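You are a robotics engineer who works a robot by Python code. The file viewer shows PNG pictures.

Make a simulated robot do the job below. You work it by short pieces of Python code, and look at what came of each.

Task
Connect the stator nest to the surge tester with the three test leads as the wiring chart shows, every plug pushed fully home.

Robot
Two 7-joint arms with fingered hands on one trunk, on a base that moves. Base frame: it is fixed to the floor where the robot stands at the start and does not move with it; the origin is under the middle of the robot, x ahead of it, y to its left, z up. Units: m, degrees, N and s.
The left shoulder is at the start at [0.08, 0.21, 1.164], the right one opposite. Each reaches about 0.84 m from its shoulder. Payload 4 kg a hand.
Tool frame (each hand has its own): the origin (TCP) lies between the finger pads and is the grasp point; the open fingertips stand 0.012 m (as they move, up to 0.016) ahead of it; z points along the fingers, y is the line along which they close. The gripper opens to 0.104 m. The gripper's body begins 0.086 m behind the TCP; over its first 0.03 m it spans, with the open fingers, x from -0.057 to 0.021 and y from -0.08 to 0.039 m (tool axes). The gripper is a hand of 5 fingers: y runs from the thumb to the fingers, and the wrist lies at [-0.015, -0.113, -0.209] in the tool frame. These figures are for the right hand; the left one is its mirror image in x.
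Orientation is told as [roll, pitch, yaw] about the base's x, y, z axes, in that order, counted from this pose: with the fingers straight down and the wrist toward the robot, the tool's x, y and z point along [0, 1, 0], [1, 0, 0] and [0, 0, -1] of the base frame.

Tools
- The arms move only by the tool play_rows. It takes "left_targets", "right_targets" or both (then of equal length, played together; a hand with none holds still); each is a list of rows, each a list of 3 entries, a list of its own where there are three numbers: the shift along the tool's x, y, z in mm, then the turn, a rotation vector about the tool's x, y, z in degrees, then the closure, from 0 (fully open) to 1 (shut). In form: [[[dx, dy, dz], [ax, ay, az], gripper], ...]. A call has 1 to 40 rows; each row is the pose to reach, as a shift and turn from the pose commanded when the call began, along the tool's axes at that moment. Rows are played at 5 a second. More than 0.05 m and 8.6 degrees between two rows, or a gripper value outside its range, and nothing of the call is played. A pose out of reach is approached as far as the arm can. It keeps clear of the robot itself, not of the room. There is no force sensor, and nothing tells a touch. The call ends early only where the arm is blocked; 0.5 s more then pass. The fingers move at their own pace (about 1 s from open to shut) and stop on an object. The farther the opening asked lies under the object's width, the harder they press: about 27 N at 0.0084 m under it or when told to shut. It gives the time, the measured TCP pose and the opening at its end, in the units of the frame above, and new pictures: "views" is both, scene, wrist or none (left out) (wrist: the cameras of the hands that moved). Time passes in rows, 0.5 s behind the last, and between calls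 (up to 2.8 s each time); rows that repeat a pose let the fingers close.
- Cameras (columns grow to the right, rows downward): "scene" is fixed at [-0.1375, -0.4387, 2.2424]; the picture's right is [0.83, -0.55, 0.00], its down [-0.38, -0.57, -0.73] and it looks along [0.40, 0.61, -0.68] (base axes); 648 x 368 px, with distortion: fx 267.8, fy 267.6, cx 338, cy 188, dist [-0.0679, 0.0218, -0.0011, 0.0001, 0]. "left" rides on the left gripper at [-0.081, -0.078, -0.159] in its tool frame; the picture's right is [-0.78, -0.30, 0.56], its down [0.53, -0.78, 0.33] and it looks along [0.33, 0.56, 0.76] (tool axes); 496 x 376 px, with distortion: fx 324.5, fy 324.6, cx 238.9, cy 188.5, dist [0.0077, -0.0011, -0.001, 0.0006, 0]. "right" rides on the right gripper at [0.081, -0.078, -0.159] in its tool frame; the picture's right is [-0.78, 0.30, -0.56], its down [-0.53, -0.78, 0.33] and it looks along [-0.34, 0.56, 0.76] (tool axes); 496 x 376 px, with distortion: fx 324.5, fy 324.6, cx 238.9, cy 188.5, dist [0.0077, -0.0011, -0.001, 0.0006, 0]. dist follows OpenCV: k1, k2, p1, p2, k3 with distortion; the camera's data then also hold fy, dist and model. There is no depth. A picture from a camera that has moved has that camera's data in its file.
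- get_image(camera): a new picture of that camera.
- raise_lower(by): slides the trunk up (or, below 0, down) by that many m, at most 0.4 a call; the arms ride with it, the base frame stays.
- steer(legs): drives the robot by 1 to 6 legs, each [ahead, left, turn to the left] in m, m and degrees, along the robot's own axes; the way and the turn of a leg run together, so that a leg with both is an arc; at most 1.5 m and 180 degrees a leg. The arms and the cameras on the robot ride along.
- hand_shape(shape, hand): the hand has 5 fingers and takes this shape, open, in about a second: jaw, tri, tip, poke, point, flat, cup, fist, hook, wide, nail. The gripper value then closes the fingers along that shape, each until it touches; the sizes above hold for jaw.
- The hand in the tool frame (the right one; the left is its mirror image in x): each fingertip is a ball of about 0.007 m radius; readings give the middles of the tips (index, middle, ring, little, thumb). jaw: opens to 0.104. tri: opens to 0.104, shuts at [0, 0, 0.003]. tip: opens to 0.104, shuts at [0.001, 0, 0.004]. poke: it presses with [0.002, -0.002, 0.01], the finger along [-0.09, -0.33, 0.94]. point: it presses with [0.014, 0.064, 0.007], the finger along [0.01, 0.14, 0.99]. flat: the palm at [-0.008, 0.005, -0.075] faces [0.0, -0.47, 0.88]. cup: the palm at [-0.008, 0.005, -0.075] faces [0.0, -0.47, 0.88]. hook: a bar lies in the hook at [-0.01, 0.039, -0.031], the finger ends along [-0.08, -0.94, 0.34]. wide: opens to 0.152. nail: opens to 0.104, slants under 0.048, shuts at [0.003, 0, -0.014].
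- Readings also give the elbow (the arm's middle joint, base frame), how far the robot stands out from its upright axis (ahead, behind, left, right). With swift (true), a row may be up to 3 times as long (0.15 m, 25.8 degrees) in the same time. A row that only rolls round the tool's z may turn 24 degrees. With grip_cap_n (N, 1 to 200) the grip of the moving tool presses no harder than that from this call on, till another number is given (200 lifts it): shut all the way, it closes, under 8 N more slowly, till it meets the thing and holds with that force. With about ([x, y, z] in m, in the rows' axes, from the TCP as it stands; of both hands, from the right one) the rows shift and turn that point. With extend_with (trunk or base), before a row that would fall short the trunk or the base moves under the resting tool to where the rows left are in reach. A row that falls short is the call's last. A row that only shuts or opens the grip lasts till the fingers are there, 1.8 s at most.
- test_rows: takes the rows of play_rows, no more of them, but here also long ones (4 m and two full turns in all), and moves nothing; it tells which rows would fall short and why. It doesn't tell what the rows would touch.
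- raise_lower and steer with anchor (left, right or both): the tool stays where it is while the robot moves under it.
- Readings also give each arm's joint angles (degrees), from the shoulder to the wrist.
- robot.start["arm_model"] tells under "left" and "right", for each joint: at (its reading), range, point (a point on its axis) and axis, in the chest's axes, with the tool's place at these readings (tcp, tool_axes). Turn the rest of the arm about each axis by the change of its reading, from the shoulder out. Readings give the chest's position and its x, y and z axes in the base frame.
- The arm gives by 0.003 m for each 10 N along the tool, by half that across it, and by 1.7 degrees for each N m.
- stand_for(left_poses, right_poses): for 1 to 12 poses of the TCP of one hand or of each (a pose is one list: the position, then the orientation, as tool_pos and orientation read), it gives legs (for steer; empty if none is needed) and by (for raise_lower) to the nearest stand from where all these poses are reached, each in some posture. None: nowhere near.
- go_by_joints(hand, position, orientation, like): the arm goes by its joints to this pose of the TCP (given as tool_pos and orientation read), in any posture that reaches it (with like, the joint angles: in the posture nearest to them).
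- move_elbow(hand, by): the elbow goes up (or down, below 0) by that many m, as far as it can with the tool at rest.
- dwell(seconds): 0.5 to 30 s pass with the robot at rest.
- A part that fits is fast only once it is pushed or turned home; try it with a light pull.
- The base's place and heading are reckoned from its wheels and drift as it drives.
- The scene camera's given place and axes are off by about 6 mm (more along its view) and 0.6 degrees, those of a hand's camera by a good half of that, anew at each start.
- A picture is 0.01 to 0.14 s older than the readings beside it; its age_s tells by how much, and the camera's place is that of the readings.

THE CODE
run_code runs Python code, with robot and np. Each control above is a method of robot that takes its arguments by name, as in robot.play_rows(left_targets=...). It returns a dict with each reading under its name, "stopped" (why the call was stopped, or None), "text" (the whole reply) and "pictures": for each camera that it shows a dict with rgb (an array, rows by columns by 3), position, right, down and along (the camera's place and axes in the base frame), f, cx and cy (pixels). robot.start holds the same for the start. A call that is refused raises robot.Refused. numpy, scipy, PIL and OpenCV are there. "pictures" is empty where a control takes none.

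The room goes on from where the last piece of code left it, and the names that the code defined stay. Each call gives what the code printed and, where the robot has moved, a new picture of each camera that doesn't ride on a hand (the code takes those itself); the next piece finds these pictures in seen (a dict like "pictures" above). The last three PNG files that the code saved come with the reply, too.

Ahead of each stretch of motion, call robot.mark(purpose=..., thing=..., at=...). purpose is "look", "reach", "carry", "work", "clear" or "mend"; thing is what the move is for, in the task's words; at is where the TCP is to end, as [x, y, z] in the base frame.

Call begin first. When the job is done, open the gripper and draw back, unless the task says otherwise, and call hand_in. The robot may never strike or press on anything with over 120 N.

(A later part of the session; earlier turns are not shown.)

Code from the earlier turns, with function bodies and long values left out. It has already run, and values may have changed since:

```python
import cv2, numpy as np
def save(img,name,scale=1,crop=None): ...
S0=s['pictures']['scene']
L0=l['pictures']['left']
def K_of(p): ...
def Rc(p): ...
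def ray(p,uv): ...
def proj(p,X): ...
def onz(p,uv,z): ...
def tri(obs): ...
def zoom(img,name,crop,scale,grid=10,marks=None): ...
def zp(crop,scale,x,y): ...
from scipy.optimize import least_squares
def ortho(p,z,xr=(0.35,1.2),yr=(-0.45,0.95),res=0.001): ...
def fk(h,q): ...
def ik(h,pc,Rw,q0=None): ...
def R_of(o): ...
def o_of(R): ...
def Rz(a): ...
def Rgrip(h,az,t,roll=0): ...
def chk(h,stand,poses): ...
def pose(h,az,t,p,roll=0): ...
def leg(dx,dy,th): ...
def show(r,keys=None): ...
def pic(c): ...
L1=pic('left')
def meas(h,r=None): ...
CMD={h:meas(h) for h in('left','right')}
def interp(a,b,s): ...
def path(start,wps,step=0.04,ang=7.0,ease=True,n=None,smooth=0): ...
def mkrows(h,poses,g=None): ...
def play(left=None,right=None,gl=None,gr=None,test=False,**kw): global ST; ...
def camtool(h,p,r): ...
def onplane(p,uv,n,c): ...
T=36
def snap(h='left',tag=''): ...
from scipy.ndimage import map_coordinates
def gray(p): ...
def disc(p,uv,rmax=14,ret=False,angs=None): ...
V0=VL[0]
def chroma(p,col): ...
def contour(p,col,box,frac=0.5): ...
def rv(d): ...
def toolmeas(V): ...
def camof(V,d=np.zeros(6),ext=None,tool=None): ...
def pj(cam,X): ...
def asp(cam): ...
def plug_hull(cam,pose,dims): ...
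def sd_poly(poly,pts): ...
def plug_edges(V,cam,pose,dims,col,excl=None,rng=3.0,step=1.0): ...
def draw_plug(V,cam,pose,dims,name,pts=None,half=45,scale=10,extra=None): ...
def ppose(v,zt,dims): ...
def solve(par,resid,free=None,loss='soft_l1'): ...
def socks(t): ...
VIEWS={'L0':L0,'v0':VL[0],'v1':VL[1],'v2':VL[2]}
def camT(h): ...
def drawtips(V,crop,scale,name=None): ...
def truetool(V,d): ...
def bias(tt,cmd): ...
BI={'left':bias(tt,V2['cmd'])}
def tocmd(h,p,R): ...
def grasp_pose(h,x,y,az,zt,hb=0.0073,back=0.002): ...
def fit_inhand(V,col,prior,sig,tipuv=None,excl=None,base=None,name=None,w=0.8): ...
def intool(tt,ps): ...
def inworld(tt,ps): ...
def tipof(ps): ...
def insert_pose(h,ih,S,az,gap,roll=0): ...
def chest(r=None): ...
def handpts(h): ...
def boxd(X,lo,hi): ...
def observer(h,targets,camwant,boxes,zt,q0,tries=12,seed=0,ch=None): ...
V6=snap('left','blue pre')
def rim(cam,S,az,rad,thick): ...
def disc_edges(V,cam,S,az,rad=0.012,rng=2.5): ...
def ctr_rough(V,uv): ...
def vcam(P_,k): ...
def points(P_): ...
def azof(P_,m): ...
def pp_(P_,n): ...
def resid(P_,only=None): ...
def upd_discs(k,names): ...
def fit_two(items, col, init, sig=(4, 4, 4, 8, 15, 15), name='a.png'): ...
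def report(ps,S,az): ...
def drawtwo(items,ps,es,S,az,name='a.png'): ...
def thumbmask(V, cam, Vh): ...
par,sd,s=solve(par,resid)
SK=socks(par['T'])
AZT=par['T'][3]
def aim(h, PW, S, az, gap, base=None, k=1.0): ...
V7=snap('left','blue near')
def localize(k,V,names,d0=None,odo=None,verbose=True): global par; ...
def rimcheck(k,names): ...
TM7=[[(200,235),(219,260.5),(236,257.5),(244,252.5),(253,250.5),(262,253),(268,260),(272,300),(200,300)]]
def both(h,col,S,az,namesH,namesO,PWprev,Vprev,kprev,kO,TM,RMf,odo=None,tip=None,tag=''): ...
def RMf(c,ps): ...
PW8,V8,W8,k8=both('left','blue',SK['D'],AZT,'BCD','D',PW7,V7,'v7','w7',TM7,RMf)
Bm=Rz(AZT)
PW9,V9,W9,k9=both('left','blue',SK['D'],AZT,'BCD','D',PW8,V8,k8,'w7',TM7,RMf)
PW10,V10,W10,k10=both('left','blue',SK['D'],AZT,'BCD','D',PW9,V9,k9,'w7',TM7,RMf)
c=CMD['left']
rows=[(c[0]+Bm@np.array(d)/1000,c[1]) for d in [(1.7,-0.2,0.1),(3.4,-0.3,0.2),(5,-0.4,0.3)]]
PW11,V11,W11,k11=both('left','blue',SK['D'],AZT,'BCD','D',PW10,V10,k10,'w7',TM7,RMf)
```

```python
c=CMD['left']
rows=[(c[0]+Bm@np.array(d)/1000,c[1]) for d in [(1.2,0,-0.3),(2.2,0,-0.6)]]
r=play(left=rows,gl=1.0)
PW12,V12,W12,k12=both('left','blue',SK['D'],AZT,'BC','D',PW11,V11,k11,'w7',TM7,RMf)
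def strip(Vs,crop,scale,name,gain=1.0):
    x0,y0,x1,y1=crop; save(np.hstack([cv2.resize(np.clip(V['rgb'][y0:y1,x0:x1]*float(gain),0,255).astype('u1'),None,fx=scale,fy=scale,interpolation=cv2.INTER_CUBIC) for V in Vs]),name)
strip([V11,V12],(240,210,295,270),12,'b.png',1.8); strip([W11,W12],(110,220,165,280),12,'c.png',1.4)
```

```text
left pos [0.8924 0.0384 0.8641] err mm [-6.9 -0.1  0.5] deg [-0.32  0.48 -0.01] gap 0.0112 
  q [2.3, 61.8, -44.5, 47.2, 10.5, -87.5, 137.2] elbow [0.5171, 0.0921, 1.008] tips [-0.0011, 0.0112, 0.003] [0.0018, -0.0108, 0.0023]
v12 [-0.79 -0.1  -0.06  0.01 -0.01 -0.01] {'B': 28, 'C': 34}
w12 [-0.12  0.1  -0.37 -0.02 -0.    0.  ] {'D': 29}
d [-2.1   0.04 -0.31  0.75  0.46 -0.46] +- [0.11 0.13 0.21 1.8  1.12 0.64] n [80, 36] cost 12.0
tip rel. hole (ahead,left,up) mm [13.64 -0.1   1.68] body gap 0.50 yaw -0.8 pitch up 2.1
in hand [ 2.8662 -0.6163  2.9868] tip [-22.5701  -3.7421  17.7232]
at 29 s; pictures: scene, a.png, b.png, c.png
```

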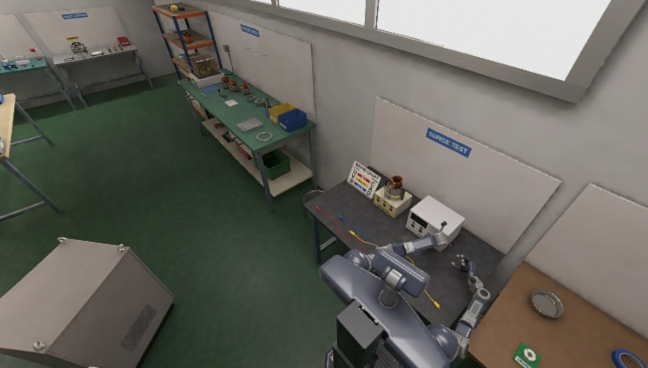

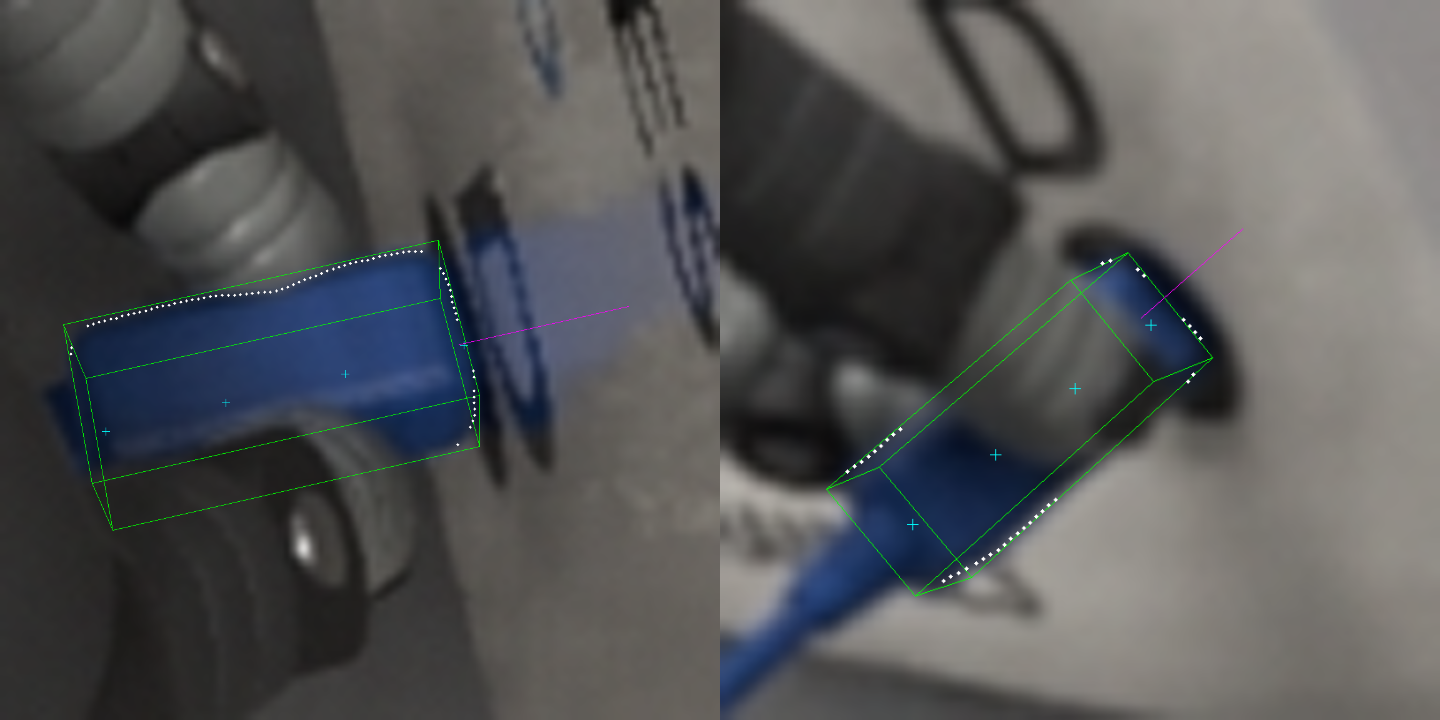

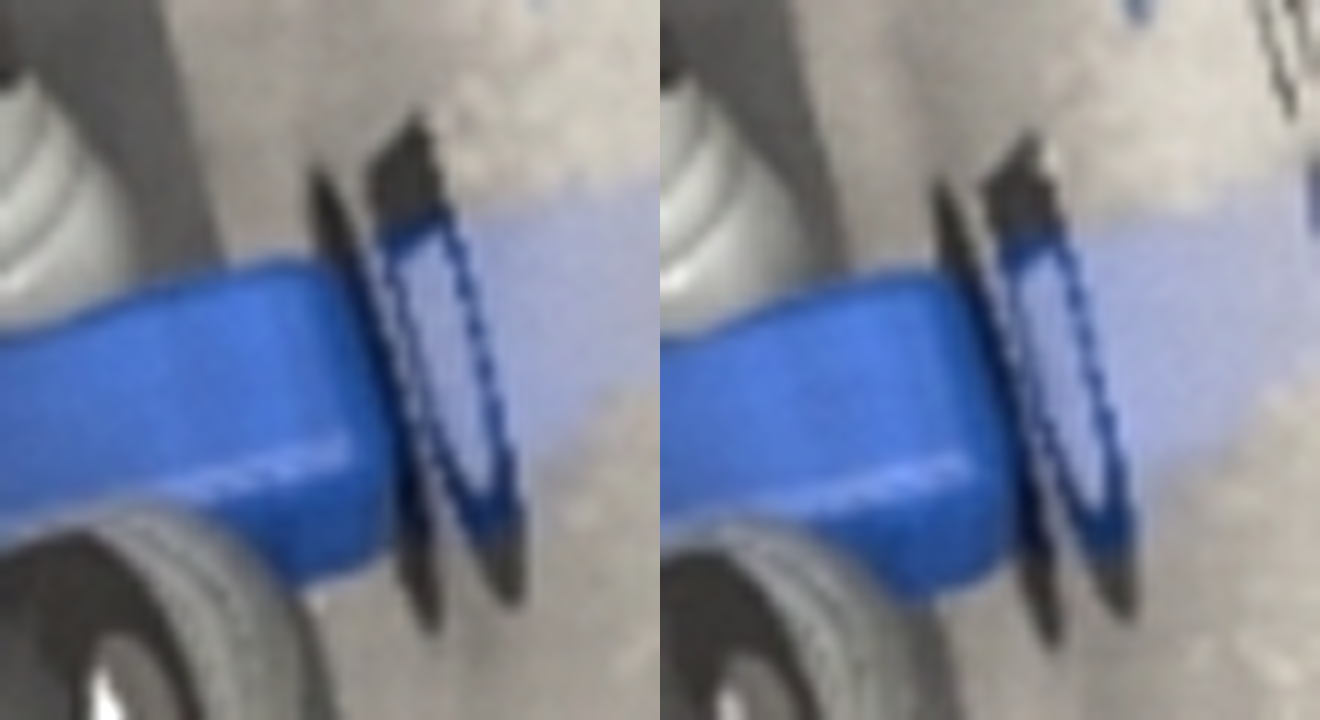

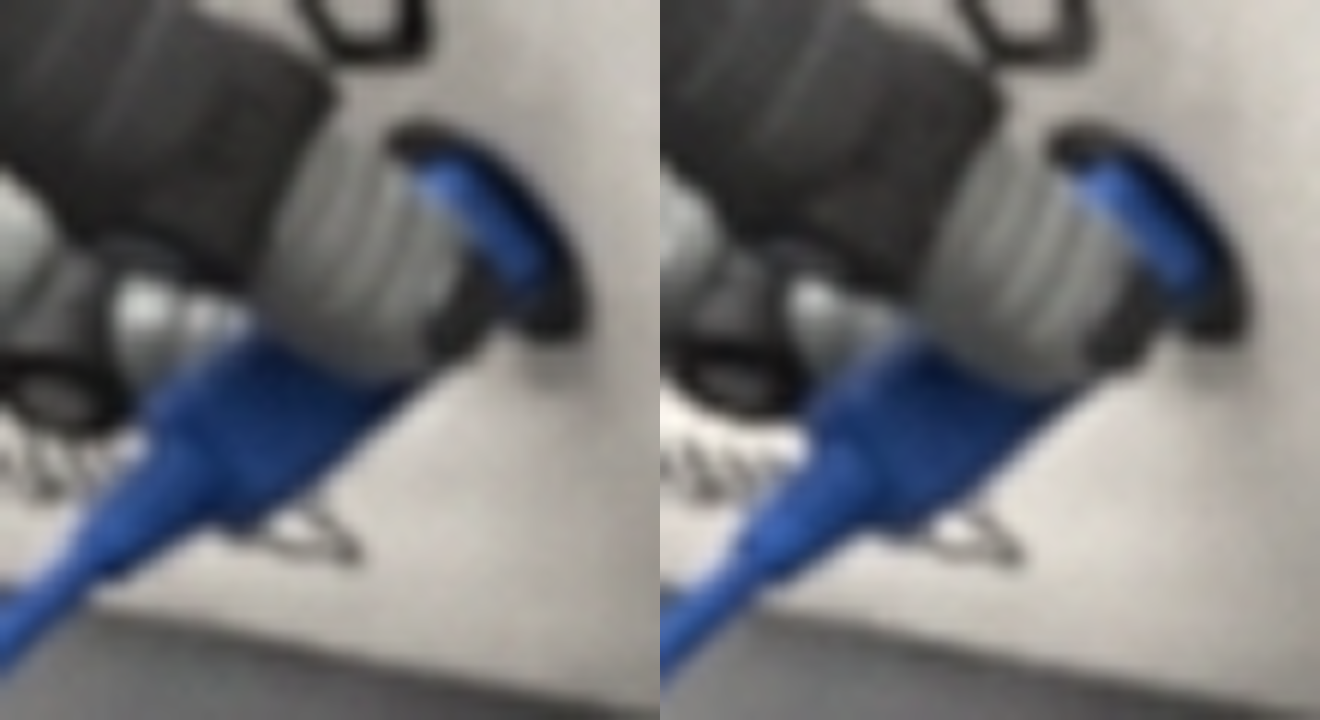

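```python
robot.mark(purpose='work',thing='light pull on blue plug in socket D',at=[0.889,0.038,0.863])
c=CMD['left']
rows=[(c[0]+Bm@np.array(d)/1000,c[1]) for d in [(-4,0,-0.2),(-7.5,0,-0.4),(-9.5,0,-0.4)]]
r=play(left=rows,gl=1.0)
PW13,V13,W13,k13=both('left','blue',SK['D'],AZT,'BC','D',PW12,V12,k12,'w7',TM7,RMf)
strip([V12,V13],(240,210,295,270),12,'b.png',1.8)
```

```text
left pos [0.8887 0.0382 0.8638] err mm [-1.2  1.   0.6] deg [ 0.11 -0.09 -0.05] gap 0.0111 
  q [3.1, 60.5, -44.8, 50.1, 9.5, -88.5, 137.9] elbow [0.512, 0.096, 1.006] tips [-0.0011, 0.0112, 0.003] [0.0013, -0.0121, 0.0016]
v13 [ 0.55  0.4   0.19  0.01 -0.   -0.02] {'B': 32, 'C': 37}
w13 [ 0.34  0.01 -0.22 -0.01 -0.01 -0.03] {'D': 31}
d [ 1.75 -0.02 -0.27 -0.11  0.04  0.63] +- [0.11 0.11 0.21 1.76 0.94 0.59] n [82, 30] cost 11.2
tip rel. hole (ahead,left,up) mm [13.55 -0.23  2.02] body gap 0.59 yaw -0.3 pitch up 2.5
in hand [ 1.4934 -0.7995  4.0944] tip [-23.9725  -3.6029  18.8445]
at 30 s; pictures: scene, a.png, b.png
```

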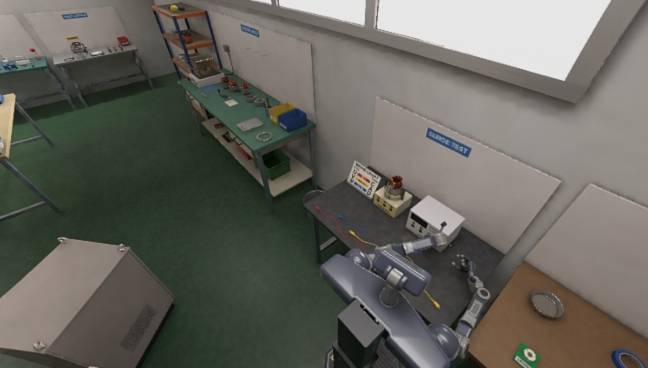

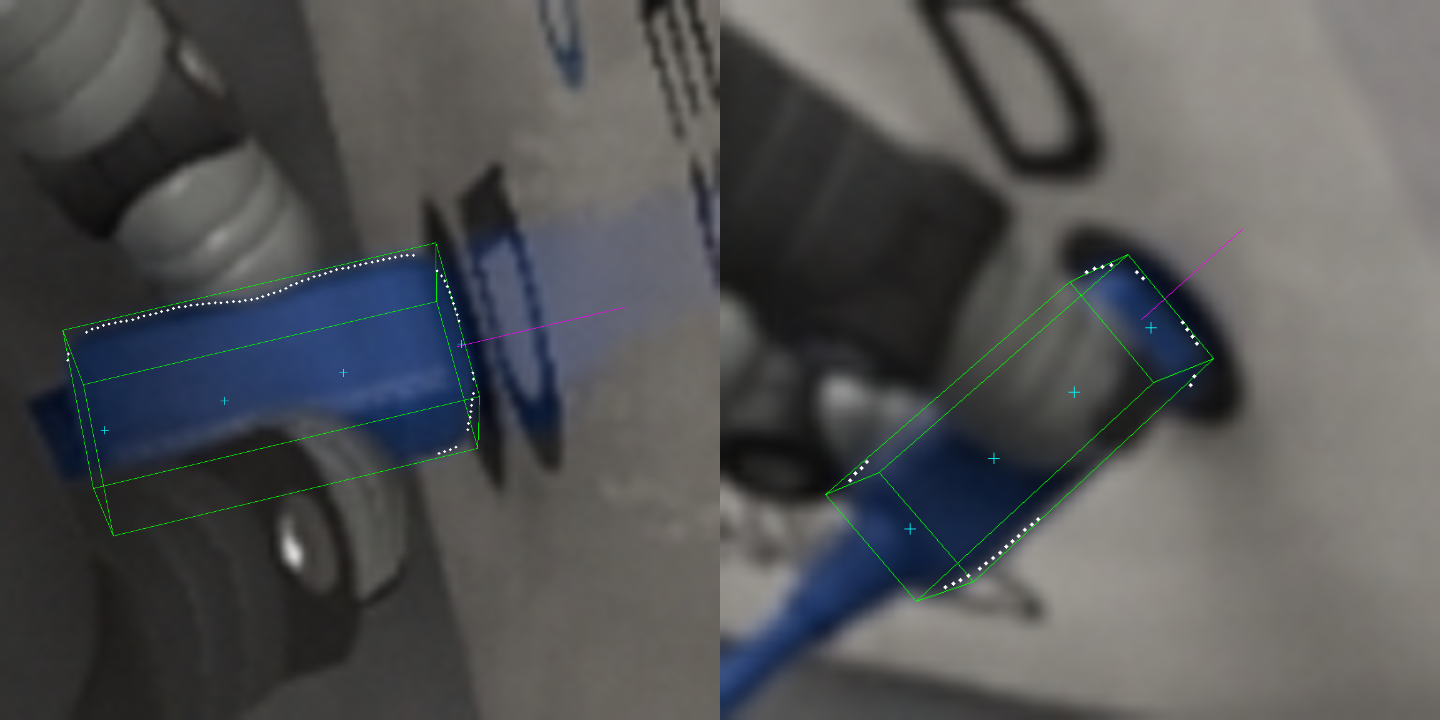

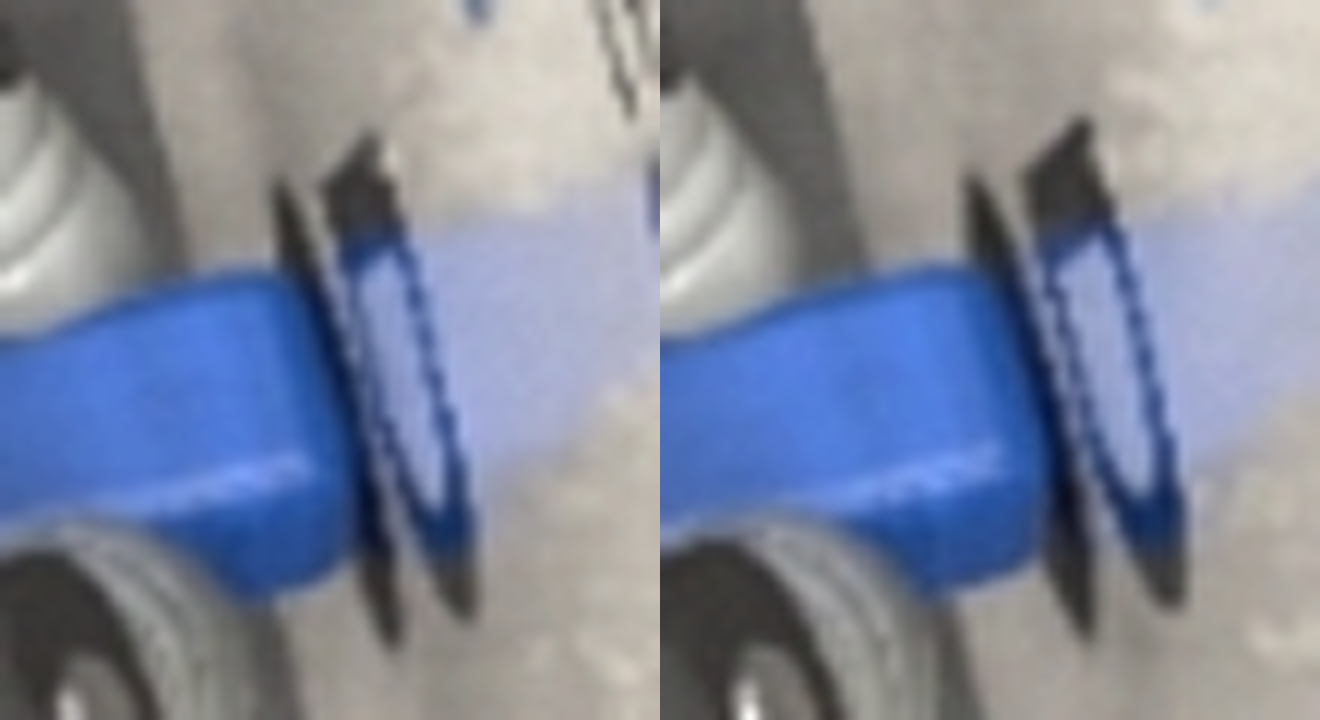

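```python
def grasp_pose(h,x,y,az,zt,back=0.003):
    R=Rgrip(h,az,T); return np.array([x,y,zt+0.0100])-Rz(az)@[back+0.002,0,0],R
robot.mark(purpose='clear',thing='blue test lead plug',at=[0.865,0.03,0.91])
c=CMD['left']; up=(c[0]+Bm@[-0.02,-0.008,0.045],c[1])
r=play(left=[c],gl=0.62)
g=grasp_pose('left',par['redR'][0]/1000,par['redR'][1]/1000,par['redR'][2],par['zt'][0]/1000)
hov=(g[0]+[0,0,0.045],g[1]); mid=interp(up,hov,0.55)
robot.mark(purpose='reach',thing='red test lead plug',at=[float(x) for x in g[0]])
pp=path(c,[up,(mid[0]*[1,1,0]+[0,0,0.94],mid[1]),(hov[0]+[0,0,0.03],interp(up,hov,0.97)[1]),hov],step=0.032,ang=7,smooth=8)
print(len(pp)); r=play(left=pp,gl=0.62,test=True)
if 'every row' in r['text']:
    r=play(left=pp,gl=0.62)
    V14=snap('left','red hover'); W14=snap('right','red hover'); save(V14['rgb'],'l.png',2); save(W14['rgb'],'r.png',2)
```

```text
left pos [0.888  0.0386 0.8618] err mm [-1.9  1.4 -1.4] deg [ 0.09 -0.    0.01] gap 0.0384 
  q [3.1, 60.3, -44.9, 50.2, 9.5, -88.6, 137.9] elbow [0.5103, 0.0974, 1.004] tips [-0.0004, 0.0268, 0.0043] [0.0, -0.0268, 0.0024]
17
every row is in reach
left fingertips at the last pose, as now bent (base frame): [[0.581, 0.06, 0.853], [0.546, 0.094, 0.89], [0.541, 0.111, 0.887], [0.538, 0.125, 0.885], [0.528, 0.054, 0.854]]
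left pos [0.5542 0.0588 0.8544] err mm [-1.1  0.1 -2.5] deg [ 0.   -0.   -0.13] gap 0.0389 
  q [96.1, -9.3, -56.4, 120.8, 41.9, -100.8, -15.6] elbow [0.2633, -0.0287, 0.8705] tips [-0.0004, 0.0268, 0.0043] [0.0, -0.0268, 0.0024]
at 36 s; pictures: scene, l.png, r.png
```

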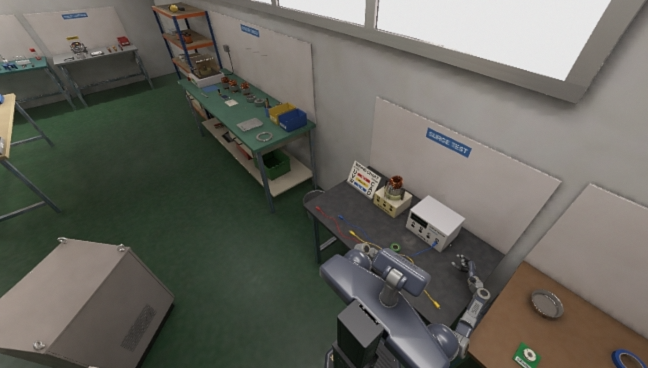

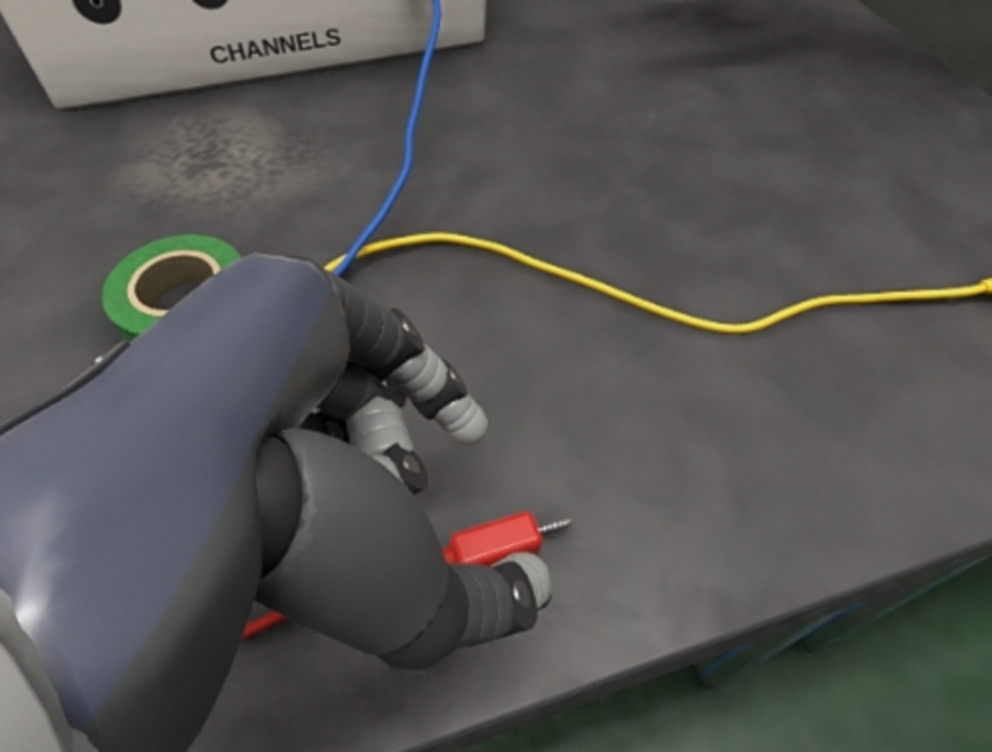

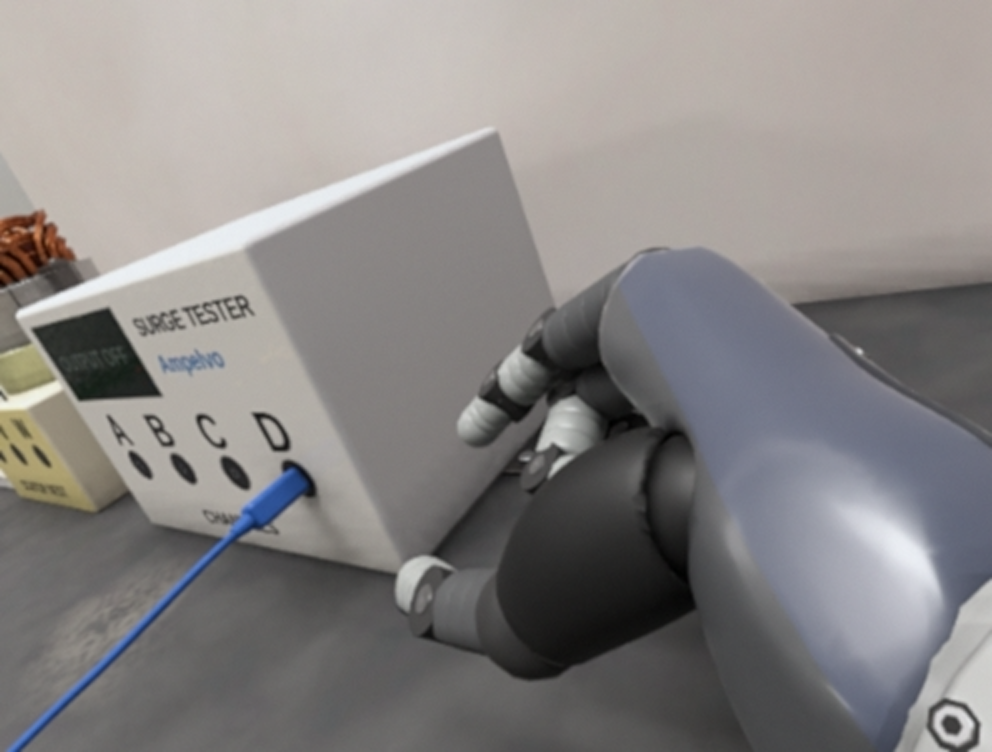

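```python
def fit_table(V,cam,col,init,excl=None,tipuv=None,name='a.png',zsig=0.3):
    zt=par['zt'][0]/1000; ps0=(np.array([init[0],init[1],zt+par['dim'][2]/2000]),Rz(init[2]))
    it=[(V,cam,excl,tipuv)]
    ps,es=fit_two(it,col,ps0,sig=(6,6,zsig,0.3,0.3,10))
    if name: draw_plug(V,cam,ps,par['dim'],name,es[0],half=42,scale=10)
    out=[ps[0][0],ps[0][1],np.degrees(np.arctan2(ps[1][1,0],ps[1][0,0]))]; print('plug',np.round(out,4),'z',round(ps[0][2],4)); return out
def toolof(cam,h):
    R=cam[1]@camT(h)[1].T; return cam[0]-R@camT(h)[0],R
HOVM={'left':[[(205,245),(222,276),(226,280),(245,280.5),(252,276),(262,274),(272,276),(280,310),(205,310)]]}
cam=camof(V14); pr=fit_table(V14,cam,'red',[par['redR'][0]/1000,par['redR'][1]/1000,par['redR'][2]],HOVM['left'])
print(par['redR'],bias(V14['tm'],V14['cmd'])[0])
zoom(S0['rgb'],'b.png',(300,190,420,290),8); zoom(seen['scene']['rgb'],'c.png',(300,190,420,290),8)
```

```text
d [-0.86 -0.6  -0.03  0.01  0.02  0.58] +- [0.16 0.14 0.3  0.3  0.3  0.57] n [65] cost 1.7
plug [  0.5552   0.0545 -82.3909] z 0.8083
[555.9161  53.7265 -82.9691] [-0.0011  0.0001 -0.0029]
at 36 s; pictures: a.png, b.png, c.png
```

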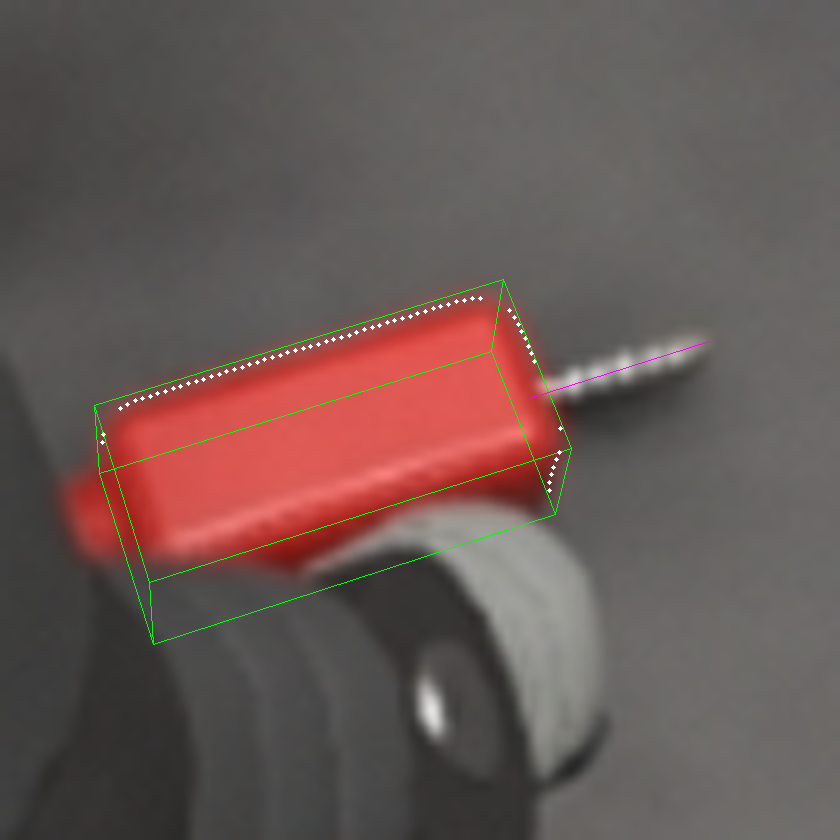

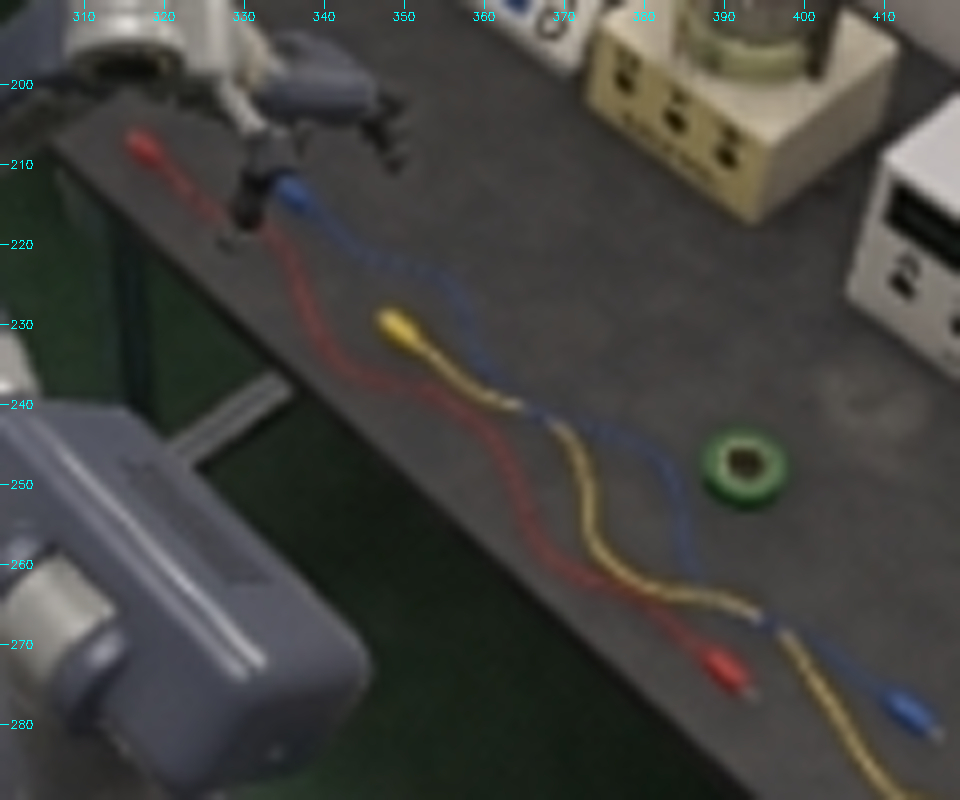

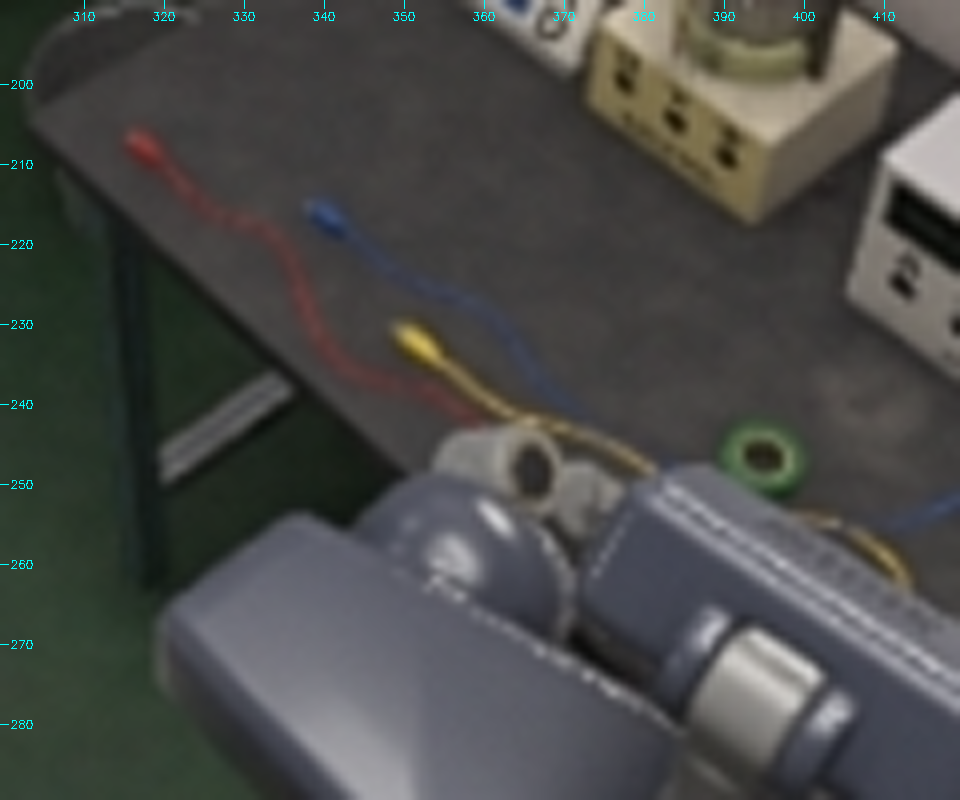

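```python
def tape(V,cam,z=0.821):
    I=V['rgb'].astype(float); R_,G_,B_=I[...,0],I[...,1],I[...,2]
    gm=((G_-R_>18)&(G_-B_>12)&(G_>60)).astype('u1'); ring=(R_>B_+25)&(R_>G_)&(R_>120)&(B_>0.52*R_)&(G_>0.75*R_)
    ring&=cv2.dilate(gm,np.ones((9,9),'u1'))>0; ys,xs=np.nonzero(ring)
    Pw=np.array([onz(asp(cam),(x,y),z) for x,y in zip(xs,ys)])[:,:2]; Pw=Pw[np.linalg.norm(Pw-[0.69,0.18],axis=1)<0.09]
    s=least_squares(lambda c:np.linalg.norm(Pw-c,axis=1)-0.0185,Pw.mean(0),loss='cauchy',f_scale=0.002); return s.x,len(Pw)
for k in('L0','v0','v6','v7'): print(k,tape(VIEWS[k],vcam(par,k)))
print('v14',tape(V14,camof(V14)))
def orthoV(V,cam,z=0.804,**kw):
    p=asp(cam); p['rgb']=V['rgb']; return ortho(p,z,**kw)
kw=dict(xr=(0.45,0.95),yr=(-0.3,0.8),res=0.001)
save(np.vstack([orthoV(V0,vcam(par,'v0'),**kw),ortho(seen['scene'],0.803,**kw)]),'a.png')
save(np.vstack([orthoV(V14,camof(V14),**kw),orthoV(V6,vcam(par,'v6'),**kw)]),'b.png')
```

```text
L0 (array([0.681 , 0.1767]), 60)
v0 (array([0.6819, 0.1761]), 76)
v6 (array([0.6886, 0.1737]), 502)
v7 (array([0.6987, 0.1728]), 211)
v14 (array([0.695 , 0.1722]), 207)
at 36 s; pictures: a.png, b.png
```

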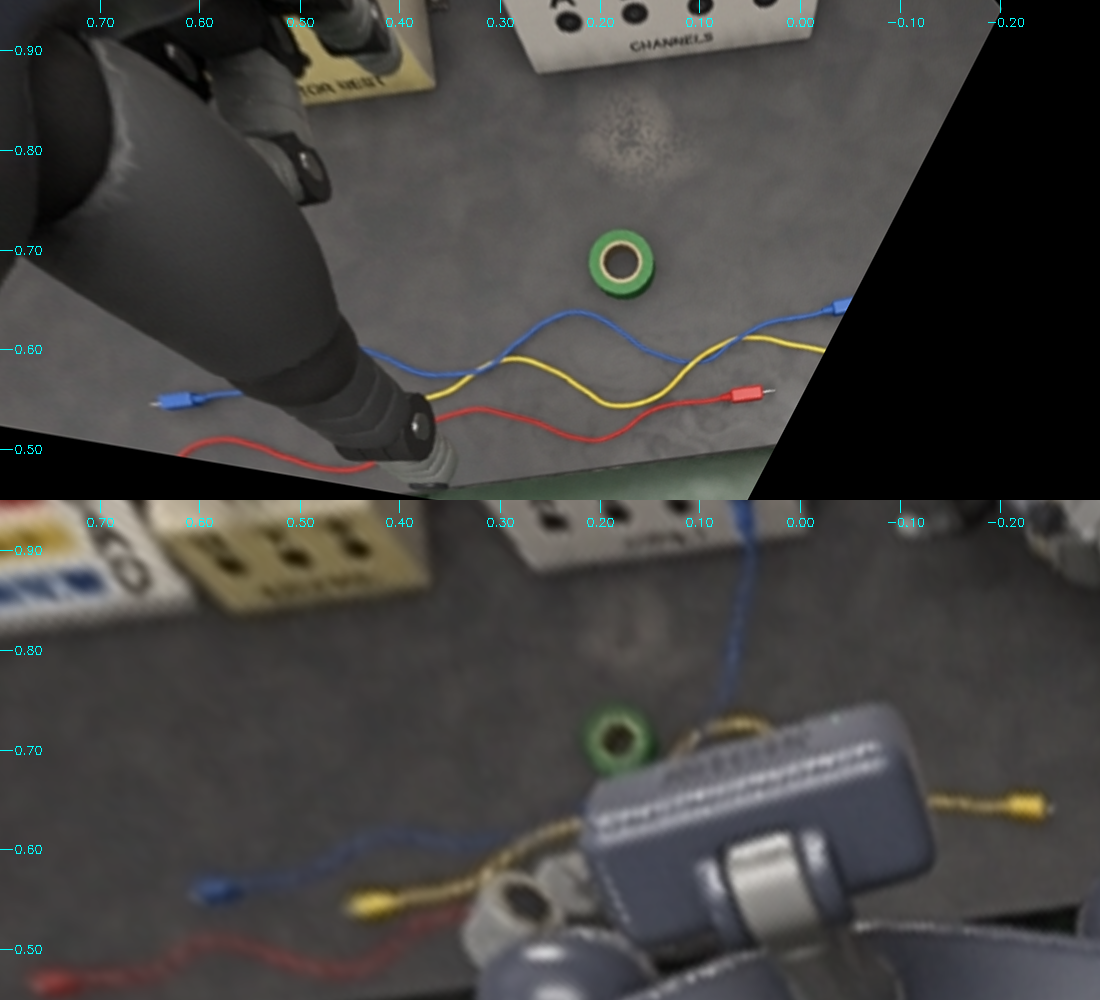

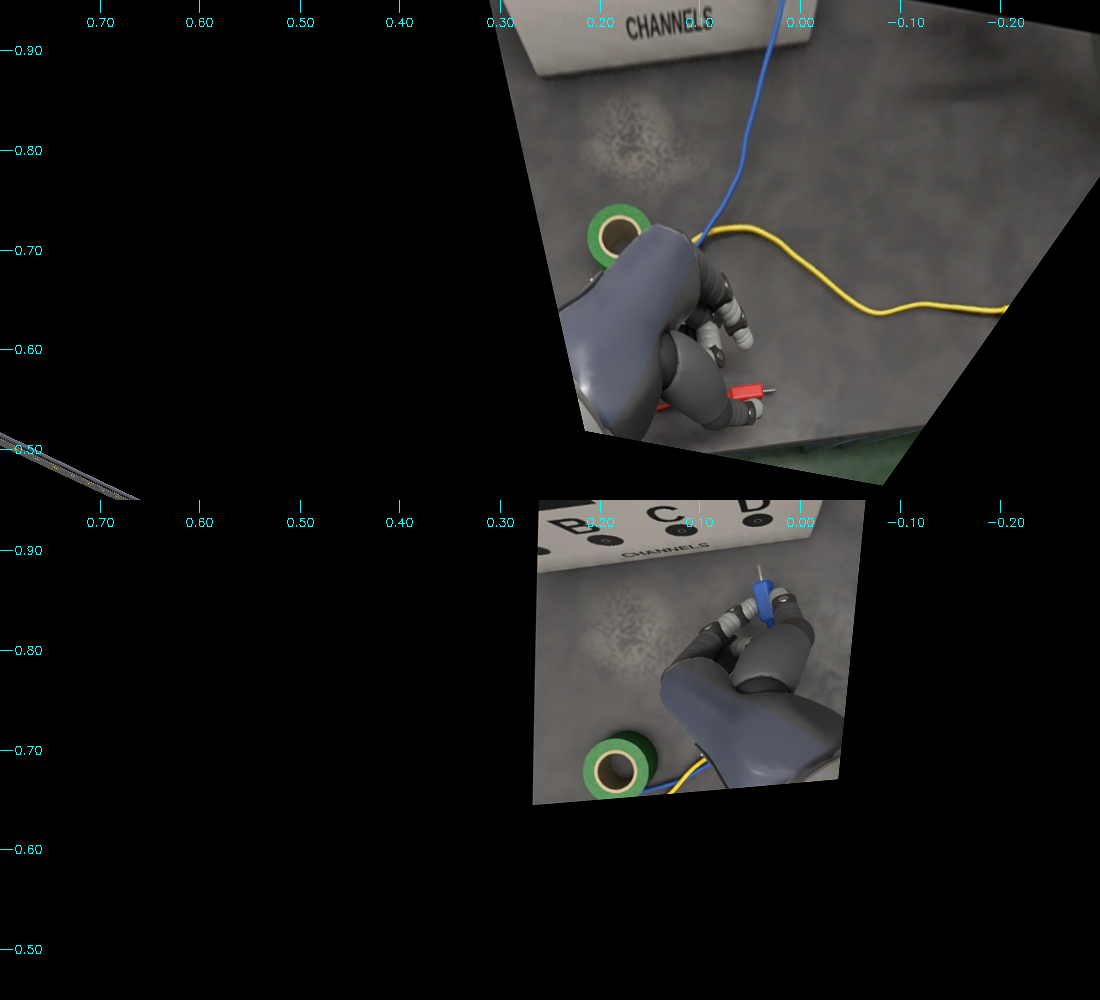

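```python
def tapeview(V,cam,c,z=0.821,res=0.0002,half=0.04):
    xs=c[0]+np.arange(half,-half,-res); ys=c[1]+np.arange(half,-half,-res); X,Y=np.meshgrid(xs,ys,indexing='ij')
    uv=pj(cam,np.stack([X,Y,0*X+z],-1).reshape(-1,3)); return cv2.remap(V['rgb'],uv[:,0].reshape(X.shape).astype('f4'),uv[:,1].reshape(X.shape).astype('f4'),cv2.INTER_CUBIC)
lst=[(L0,vcam(par,'L0')),(L1,camof(L1)),(V0,vcam(par,'v0')),(V6,vcam(par,'v6')),(V7,vcam(par,'v7')),(V14,camof(V14))]
ims=[];im2=[]
for V,cam in lst:
    c=tape(V,cam)[0]; a=tapeview(V,cam,c); ims.append(a)
    g=a[...,1].astype(float); yy,xx=np.mgrid[:g.shape[0],:g.shape[1]]; rr=np.hypot(yy-200,xx-200)*0.2; m=(rr>22)&(rr<28)&(a[...,1]>a[...,0]+15)
    im2.append(np.clip((g-np.median(g[m]))*10+128,0,255).astype('u1'))
save(np.vstack([np.hstack(ims[:3]),np.hstack(ims[3:])]),'a.png'); save(np.vstack([np.hstack(im2[:3]),np.hstack(im2[3:])]),'b.png')
```

```text
at 36 s; pictures: a.png, b.png
```

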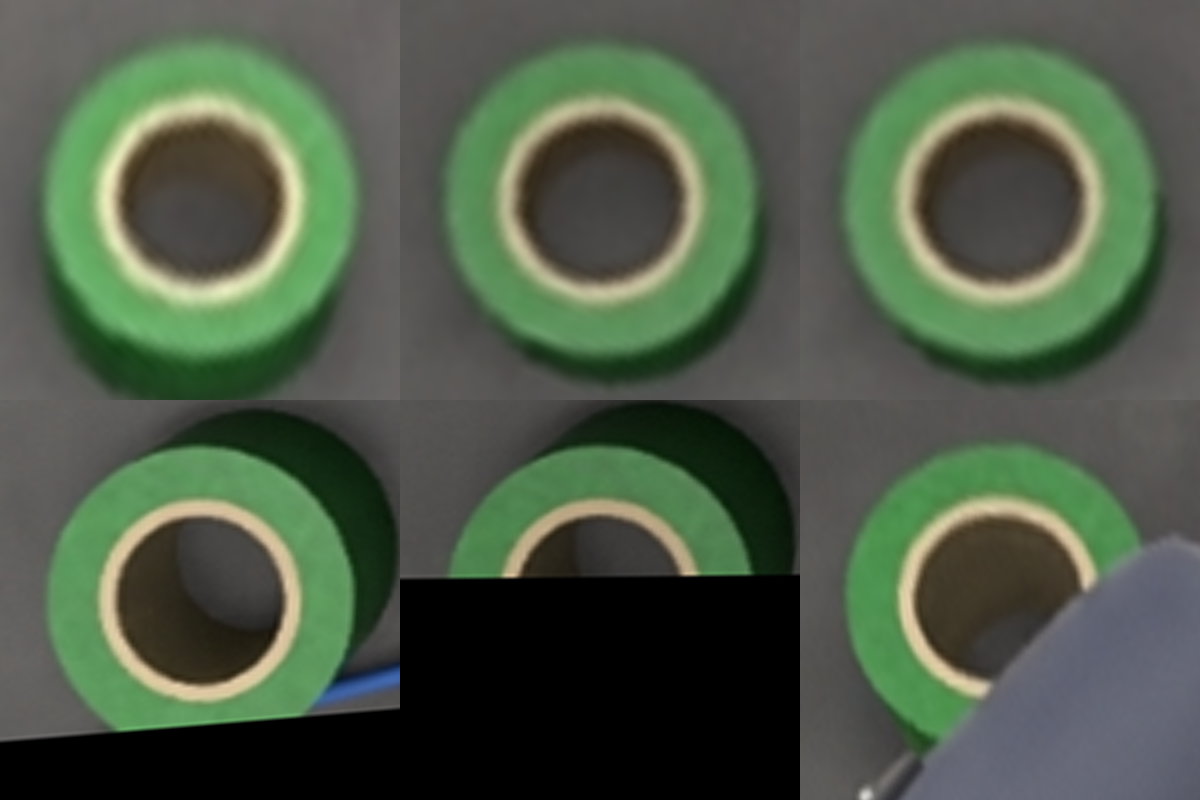

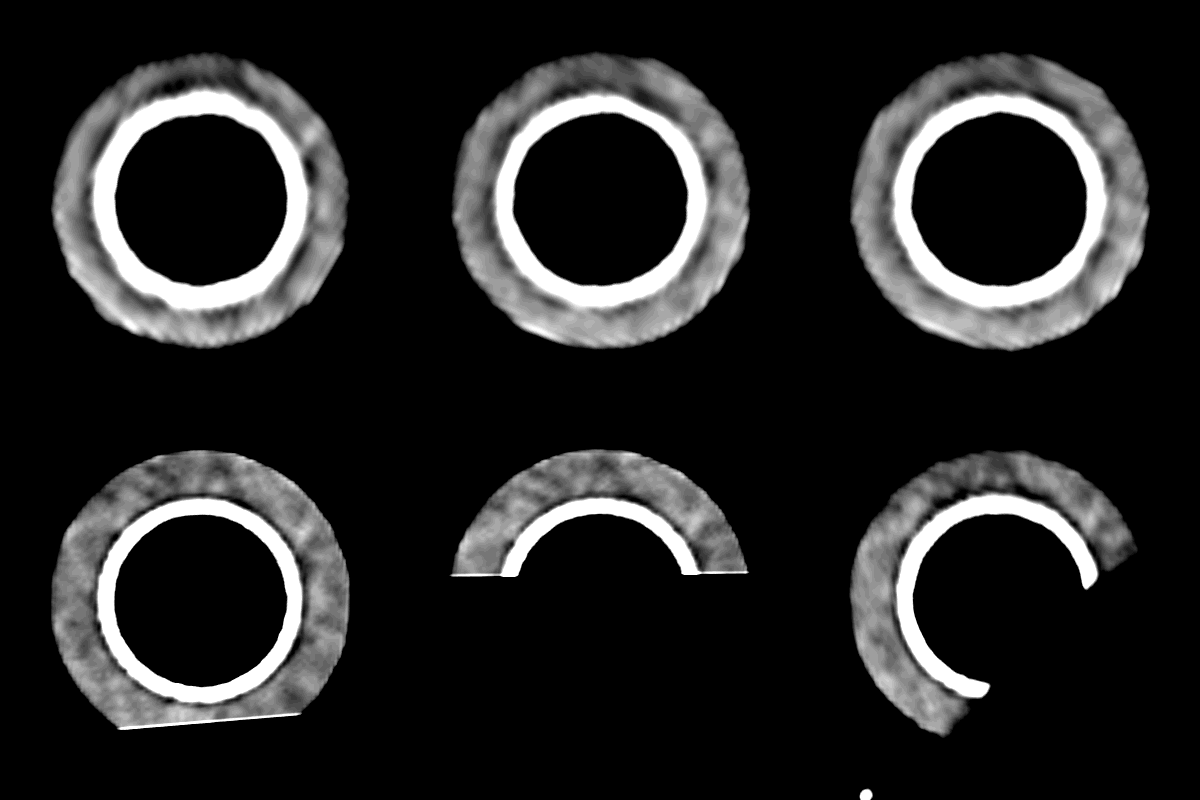

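```python
from scipy.ndimage import gaussian_filter1d
def tapeprof(V,cam,z=0.819):
    c=tape(V,cam,z)[0]; an=np.radians(np.arange(360)); rs=np.arange(0.0232,0.0281,0.0008)
    X=np.stack([c[0]+rs[:,None]*np.cos(an),c[1]+rs[:,None]*np.sin(an),z+0*rs[:,None]*an],-1).reshape(-1,3); uv=pj(cam,X)
    I=V['rgb'].astype(float); ch=[map_coordinates(I[...,i],[uv[:,1],uv[:,0]],order=1).reshape(len(rs),360) for i in range(3)]
    ok=((ch[1]-ch[0]>22)&(ch[1]-ch[2]>15)&(ch[1]>70)).all(0); ok=np.array([ok[np.arange(i-5,i+6)%360].all() for i in range(360)])
    g=np.log(np.maximum(.299*ch[0]+.587*ch[1]+.114*ch[2],1)).mean(0)
    sm=lambda s:gaussian_filter1d(g*ok,s,mode='wrap')/np.maximum(gaussian_filter1d(ok*1.,s,mode='wrap'),1e-6)
    return sm(2.5)-sm(25),ok,c
def corr(a,b):
    out=[]
    for s in range(-80,81):
        g=np.roll(b[0],-s); m=a[1]&np.roll(b[1],-s); out.append(np.corrcoef(a[0][m],g[m])[0,1] if m.sum()>40 else 0)
    out=np.array(out); i=out.argmax(); return int(i-80),round(float(out[i]),2)
pf=[tapeprof(*x) for x in lst]
TREF=((pf[0][0]+pf[1][0]+pf[2][0])/3,pf[0][1]&pf[1][1]&pf[2][1])
for n,p in zip(['L0','L1','V0','V6','V7','V14'],pf): print(n,p[2],'vs start',corr(TREF,p),'vs V6',corr(pf[3],p))
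im=np.full((700,1080,3),255,'u1')
for i,p in enumerate([TREF]+pf[3:]):
    for a in range(359):
        if p[1][a] and p[1][a+1]: cv2.line(im,(a*3,int(90+i*160-p[0][a]*2500)),(a*3+3,int(90+i*160-p[0][a+1]*2500)),(0,0,0),1)
save(im,'a.png')
```

```text
L0 [0.6825 0.1766] vs start (0, 0.95) vs V6 (-3, 0.9)
L1 [0.6811 0.1768] vs start (0, 0.97) vs V6 (-4, 0.84)
V0 [0.6827 0.1765] vs start (0, 0.94) vs V6 (-3, 0.86)
V6 [0.6874 0.175 ] vs start (4, 0.91) vs V6 (0, 1.0)
V7 [0.6976 0.174 ] vs start (10, 0.91) vs V6 (6, 0.87)
V14 [0.6972 0.1733] vs start (12, 0.93) vs V6 (8, 0.91)
at 36 s; pictures: a.png
```

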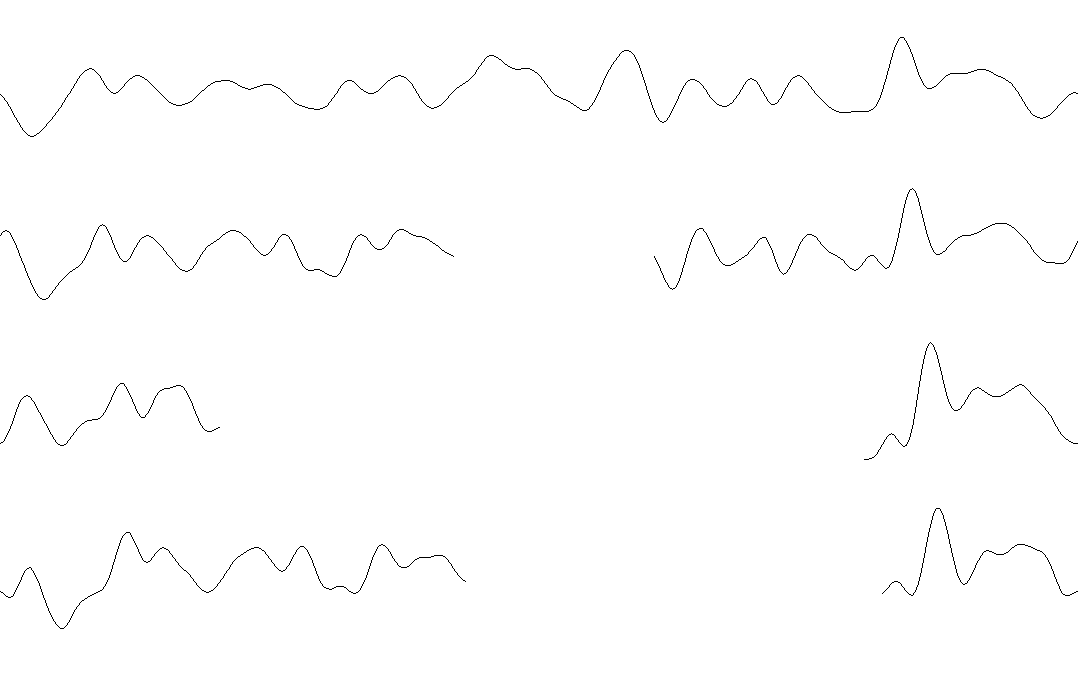

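```python
BI['left']=(np.array([-0.0011,0.0001,-0.0025]),rv([0,0.05,-0.1]))
g=grasp_pose('left',pr[0],pr[1],pr[2],par['zt'][0]/1000); gc=tocmd('left',*g); print(g[0])
r=play(left=path(CMD['left'],[gc],step=0.015),gl=0.62)
V15=snap('left','red down'); _=drawtips(V15,(200,180,310,315),7,'b.png')
cam=camof(V15); pr2=fit_table(V15,cam,'red',pr); print(V15['tm'][0],intool(V15['tm'],(np.r_[pr2[:2],0.8083],Rz(pr2[2])))[0])
```

```text
[0.5545 0.0595 0.8119]
left pos [0.5546 0.0607 0.8144] err mm [-1.   1.3 -0. ] deg [-0.01  0.15 -0.21] gap 0.0389 
  q [88.0, -13.4, -45.5, 115.5, 39.8, -95.9, -24.1] elbow [0.2605, -0.0512, 0.8742] tips [-0.0004, 0.0268, 0.0043] [0.0, -0.0268, 0.0024]
d [ 0.75  0.01 -0.17  0.12  0.05  0.12] +- [0.14 0.16 0.36 0.34 0.31 0.36] n [134] cost 3.9
plug [  0.5553   0.0538 -82.2732] z 0.8082
[0.5545 0.0601 0.8141] [-0.0018  0.      0.0084]
at 37 s; pictures: scene, b.png, a.png
```

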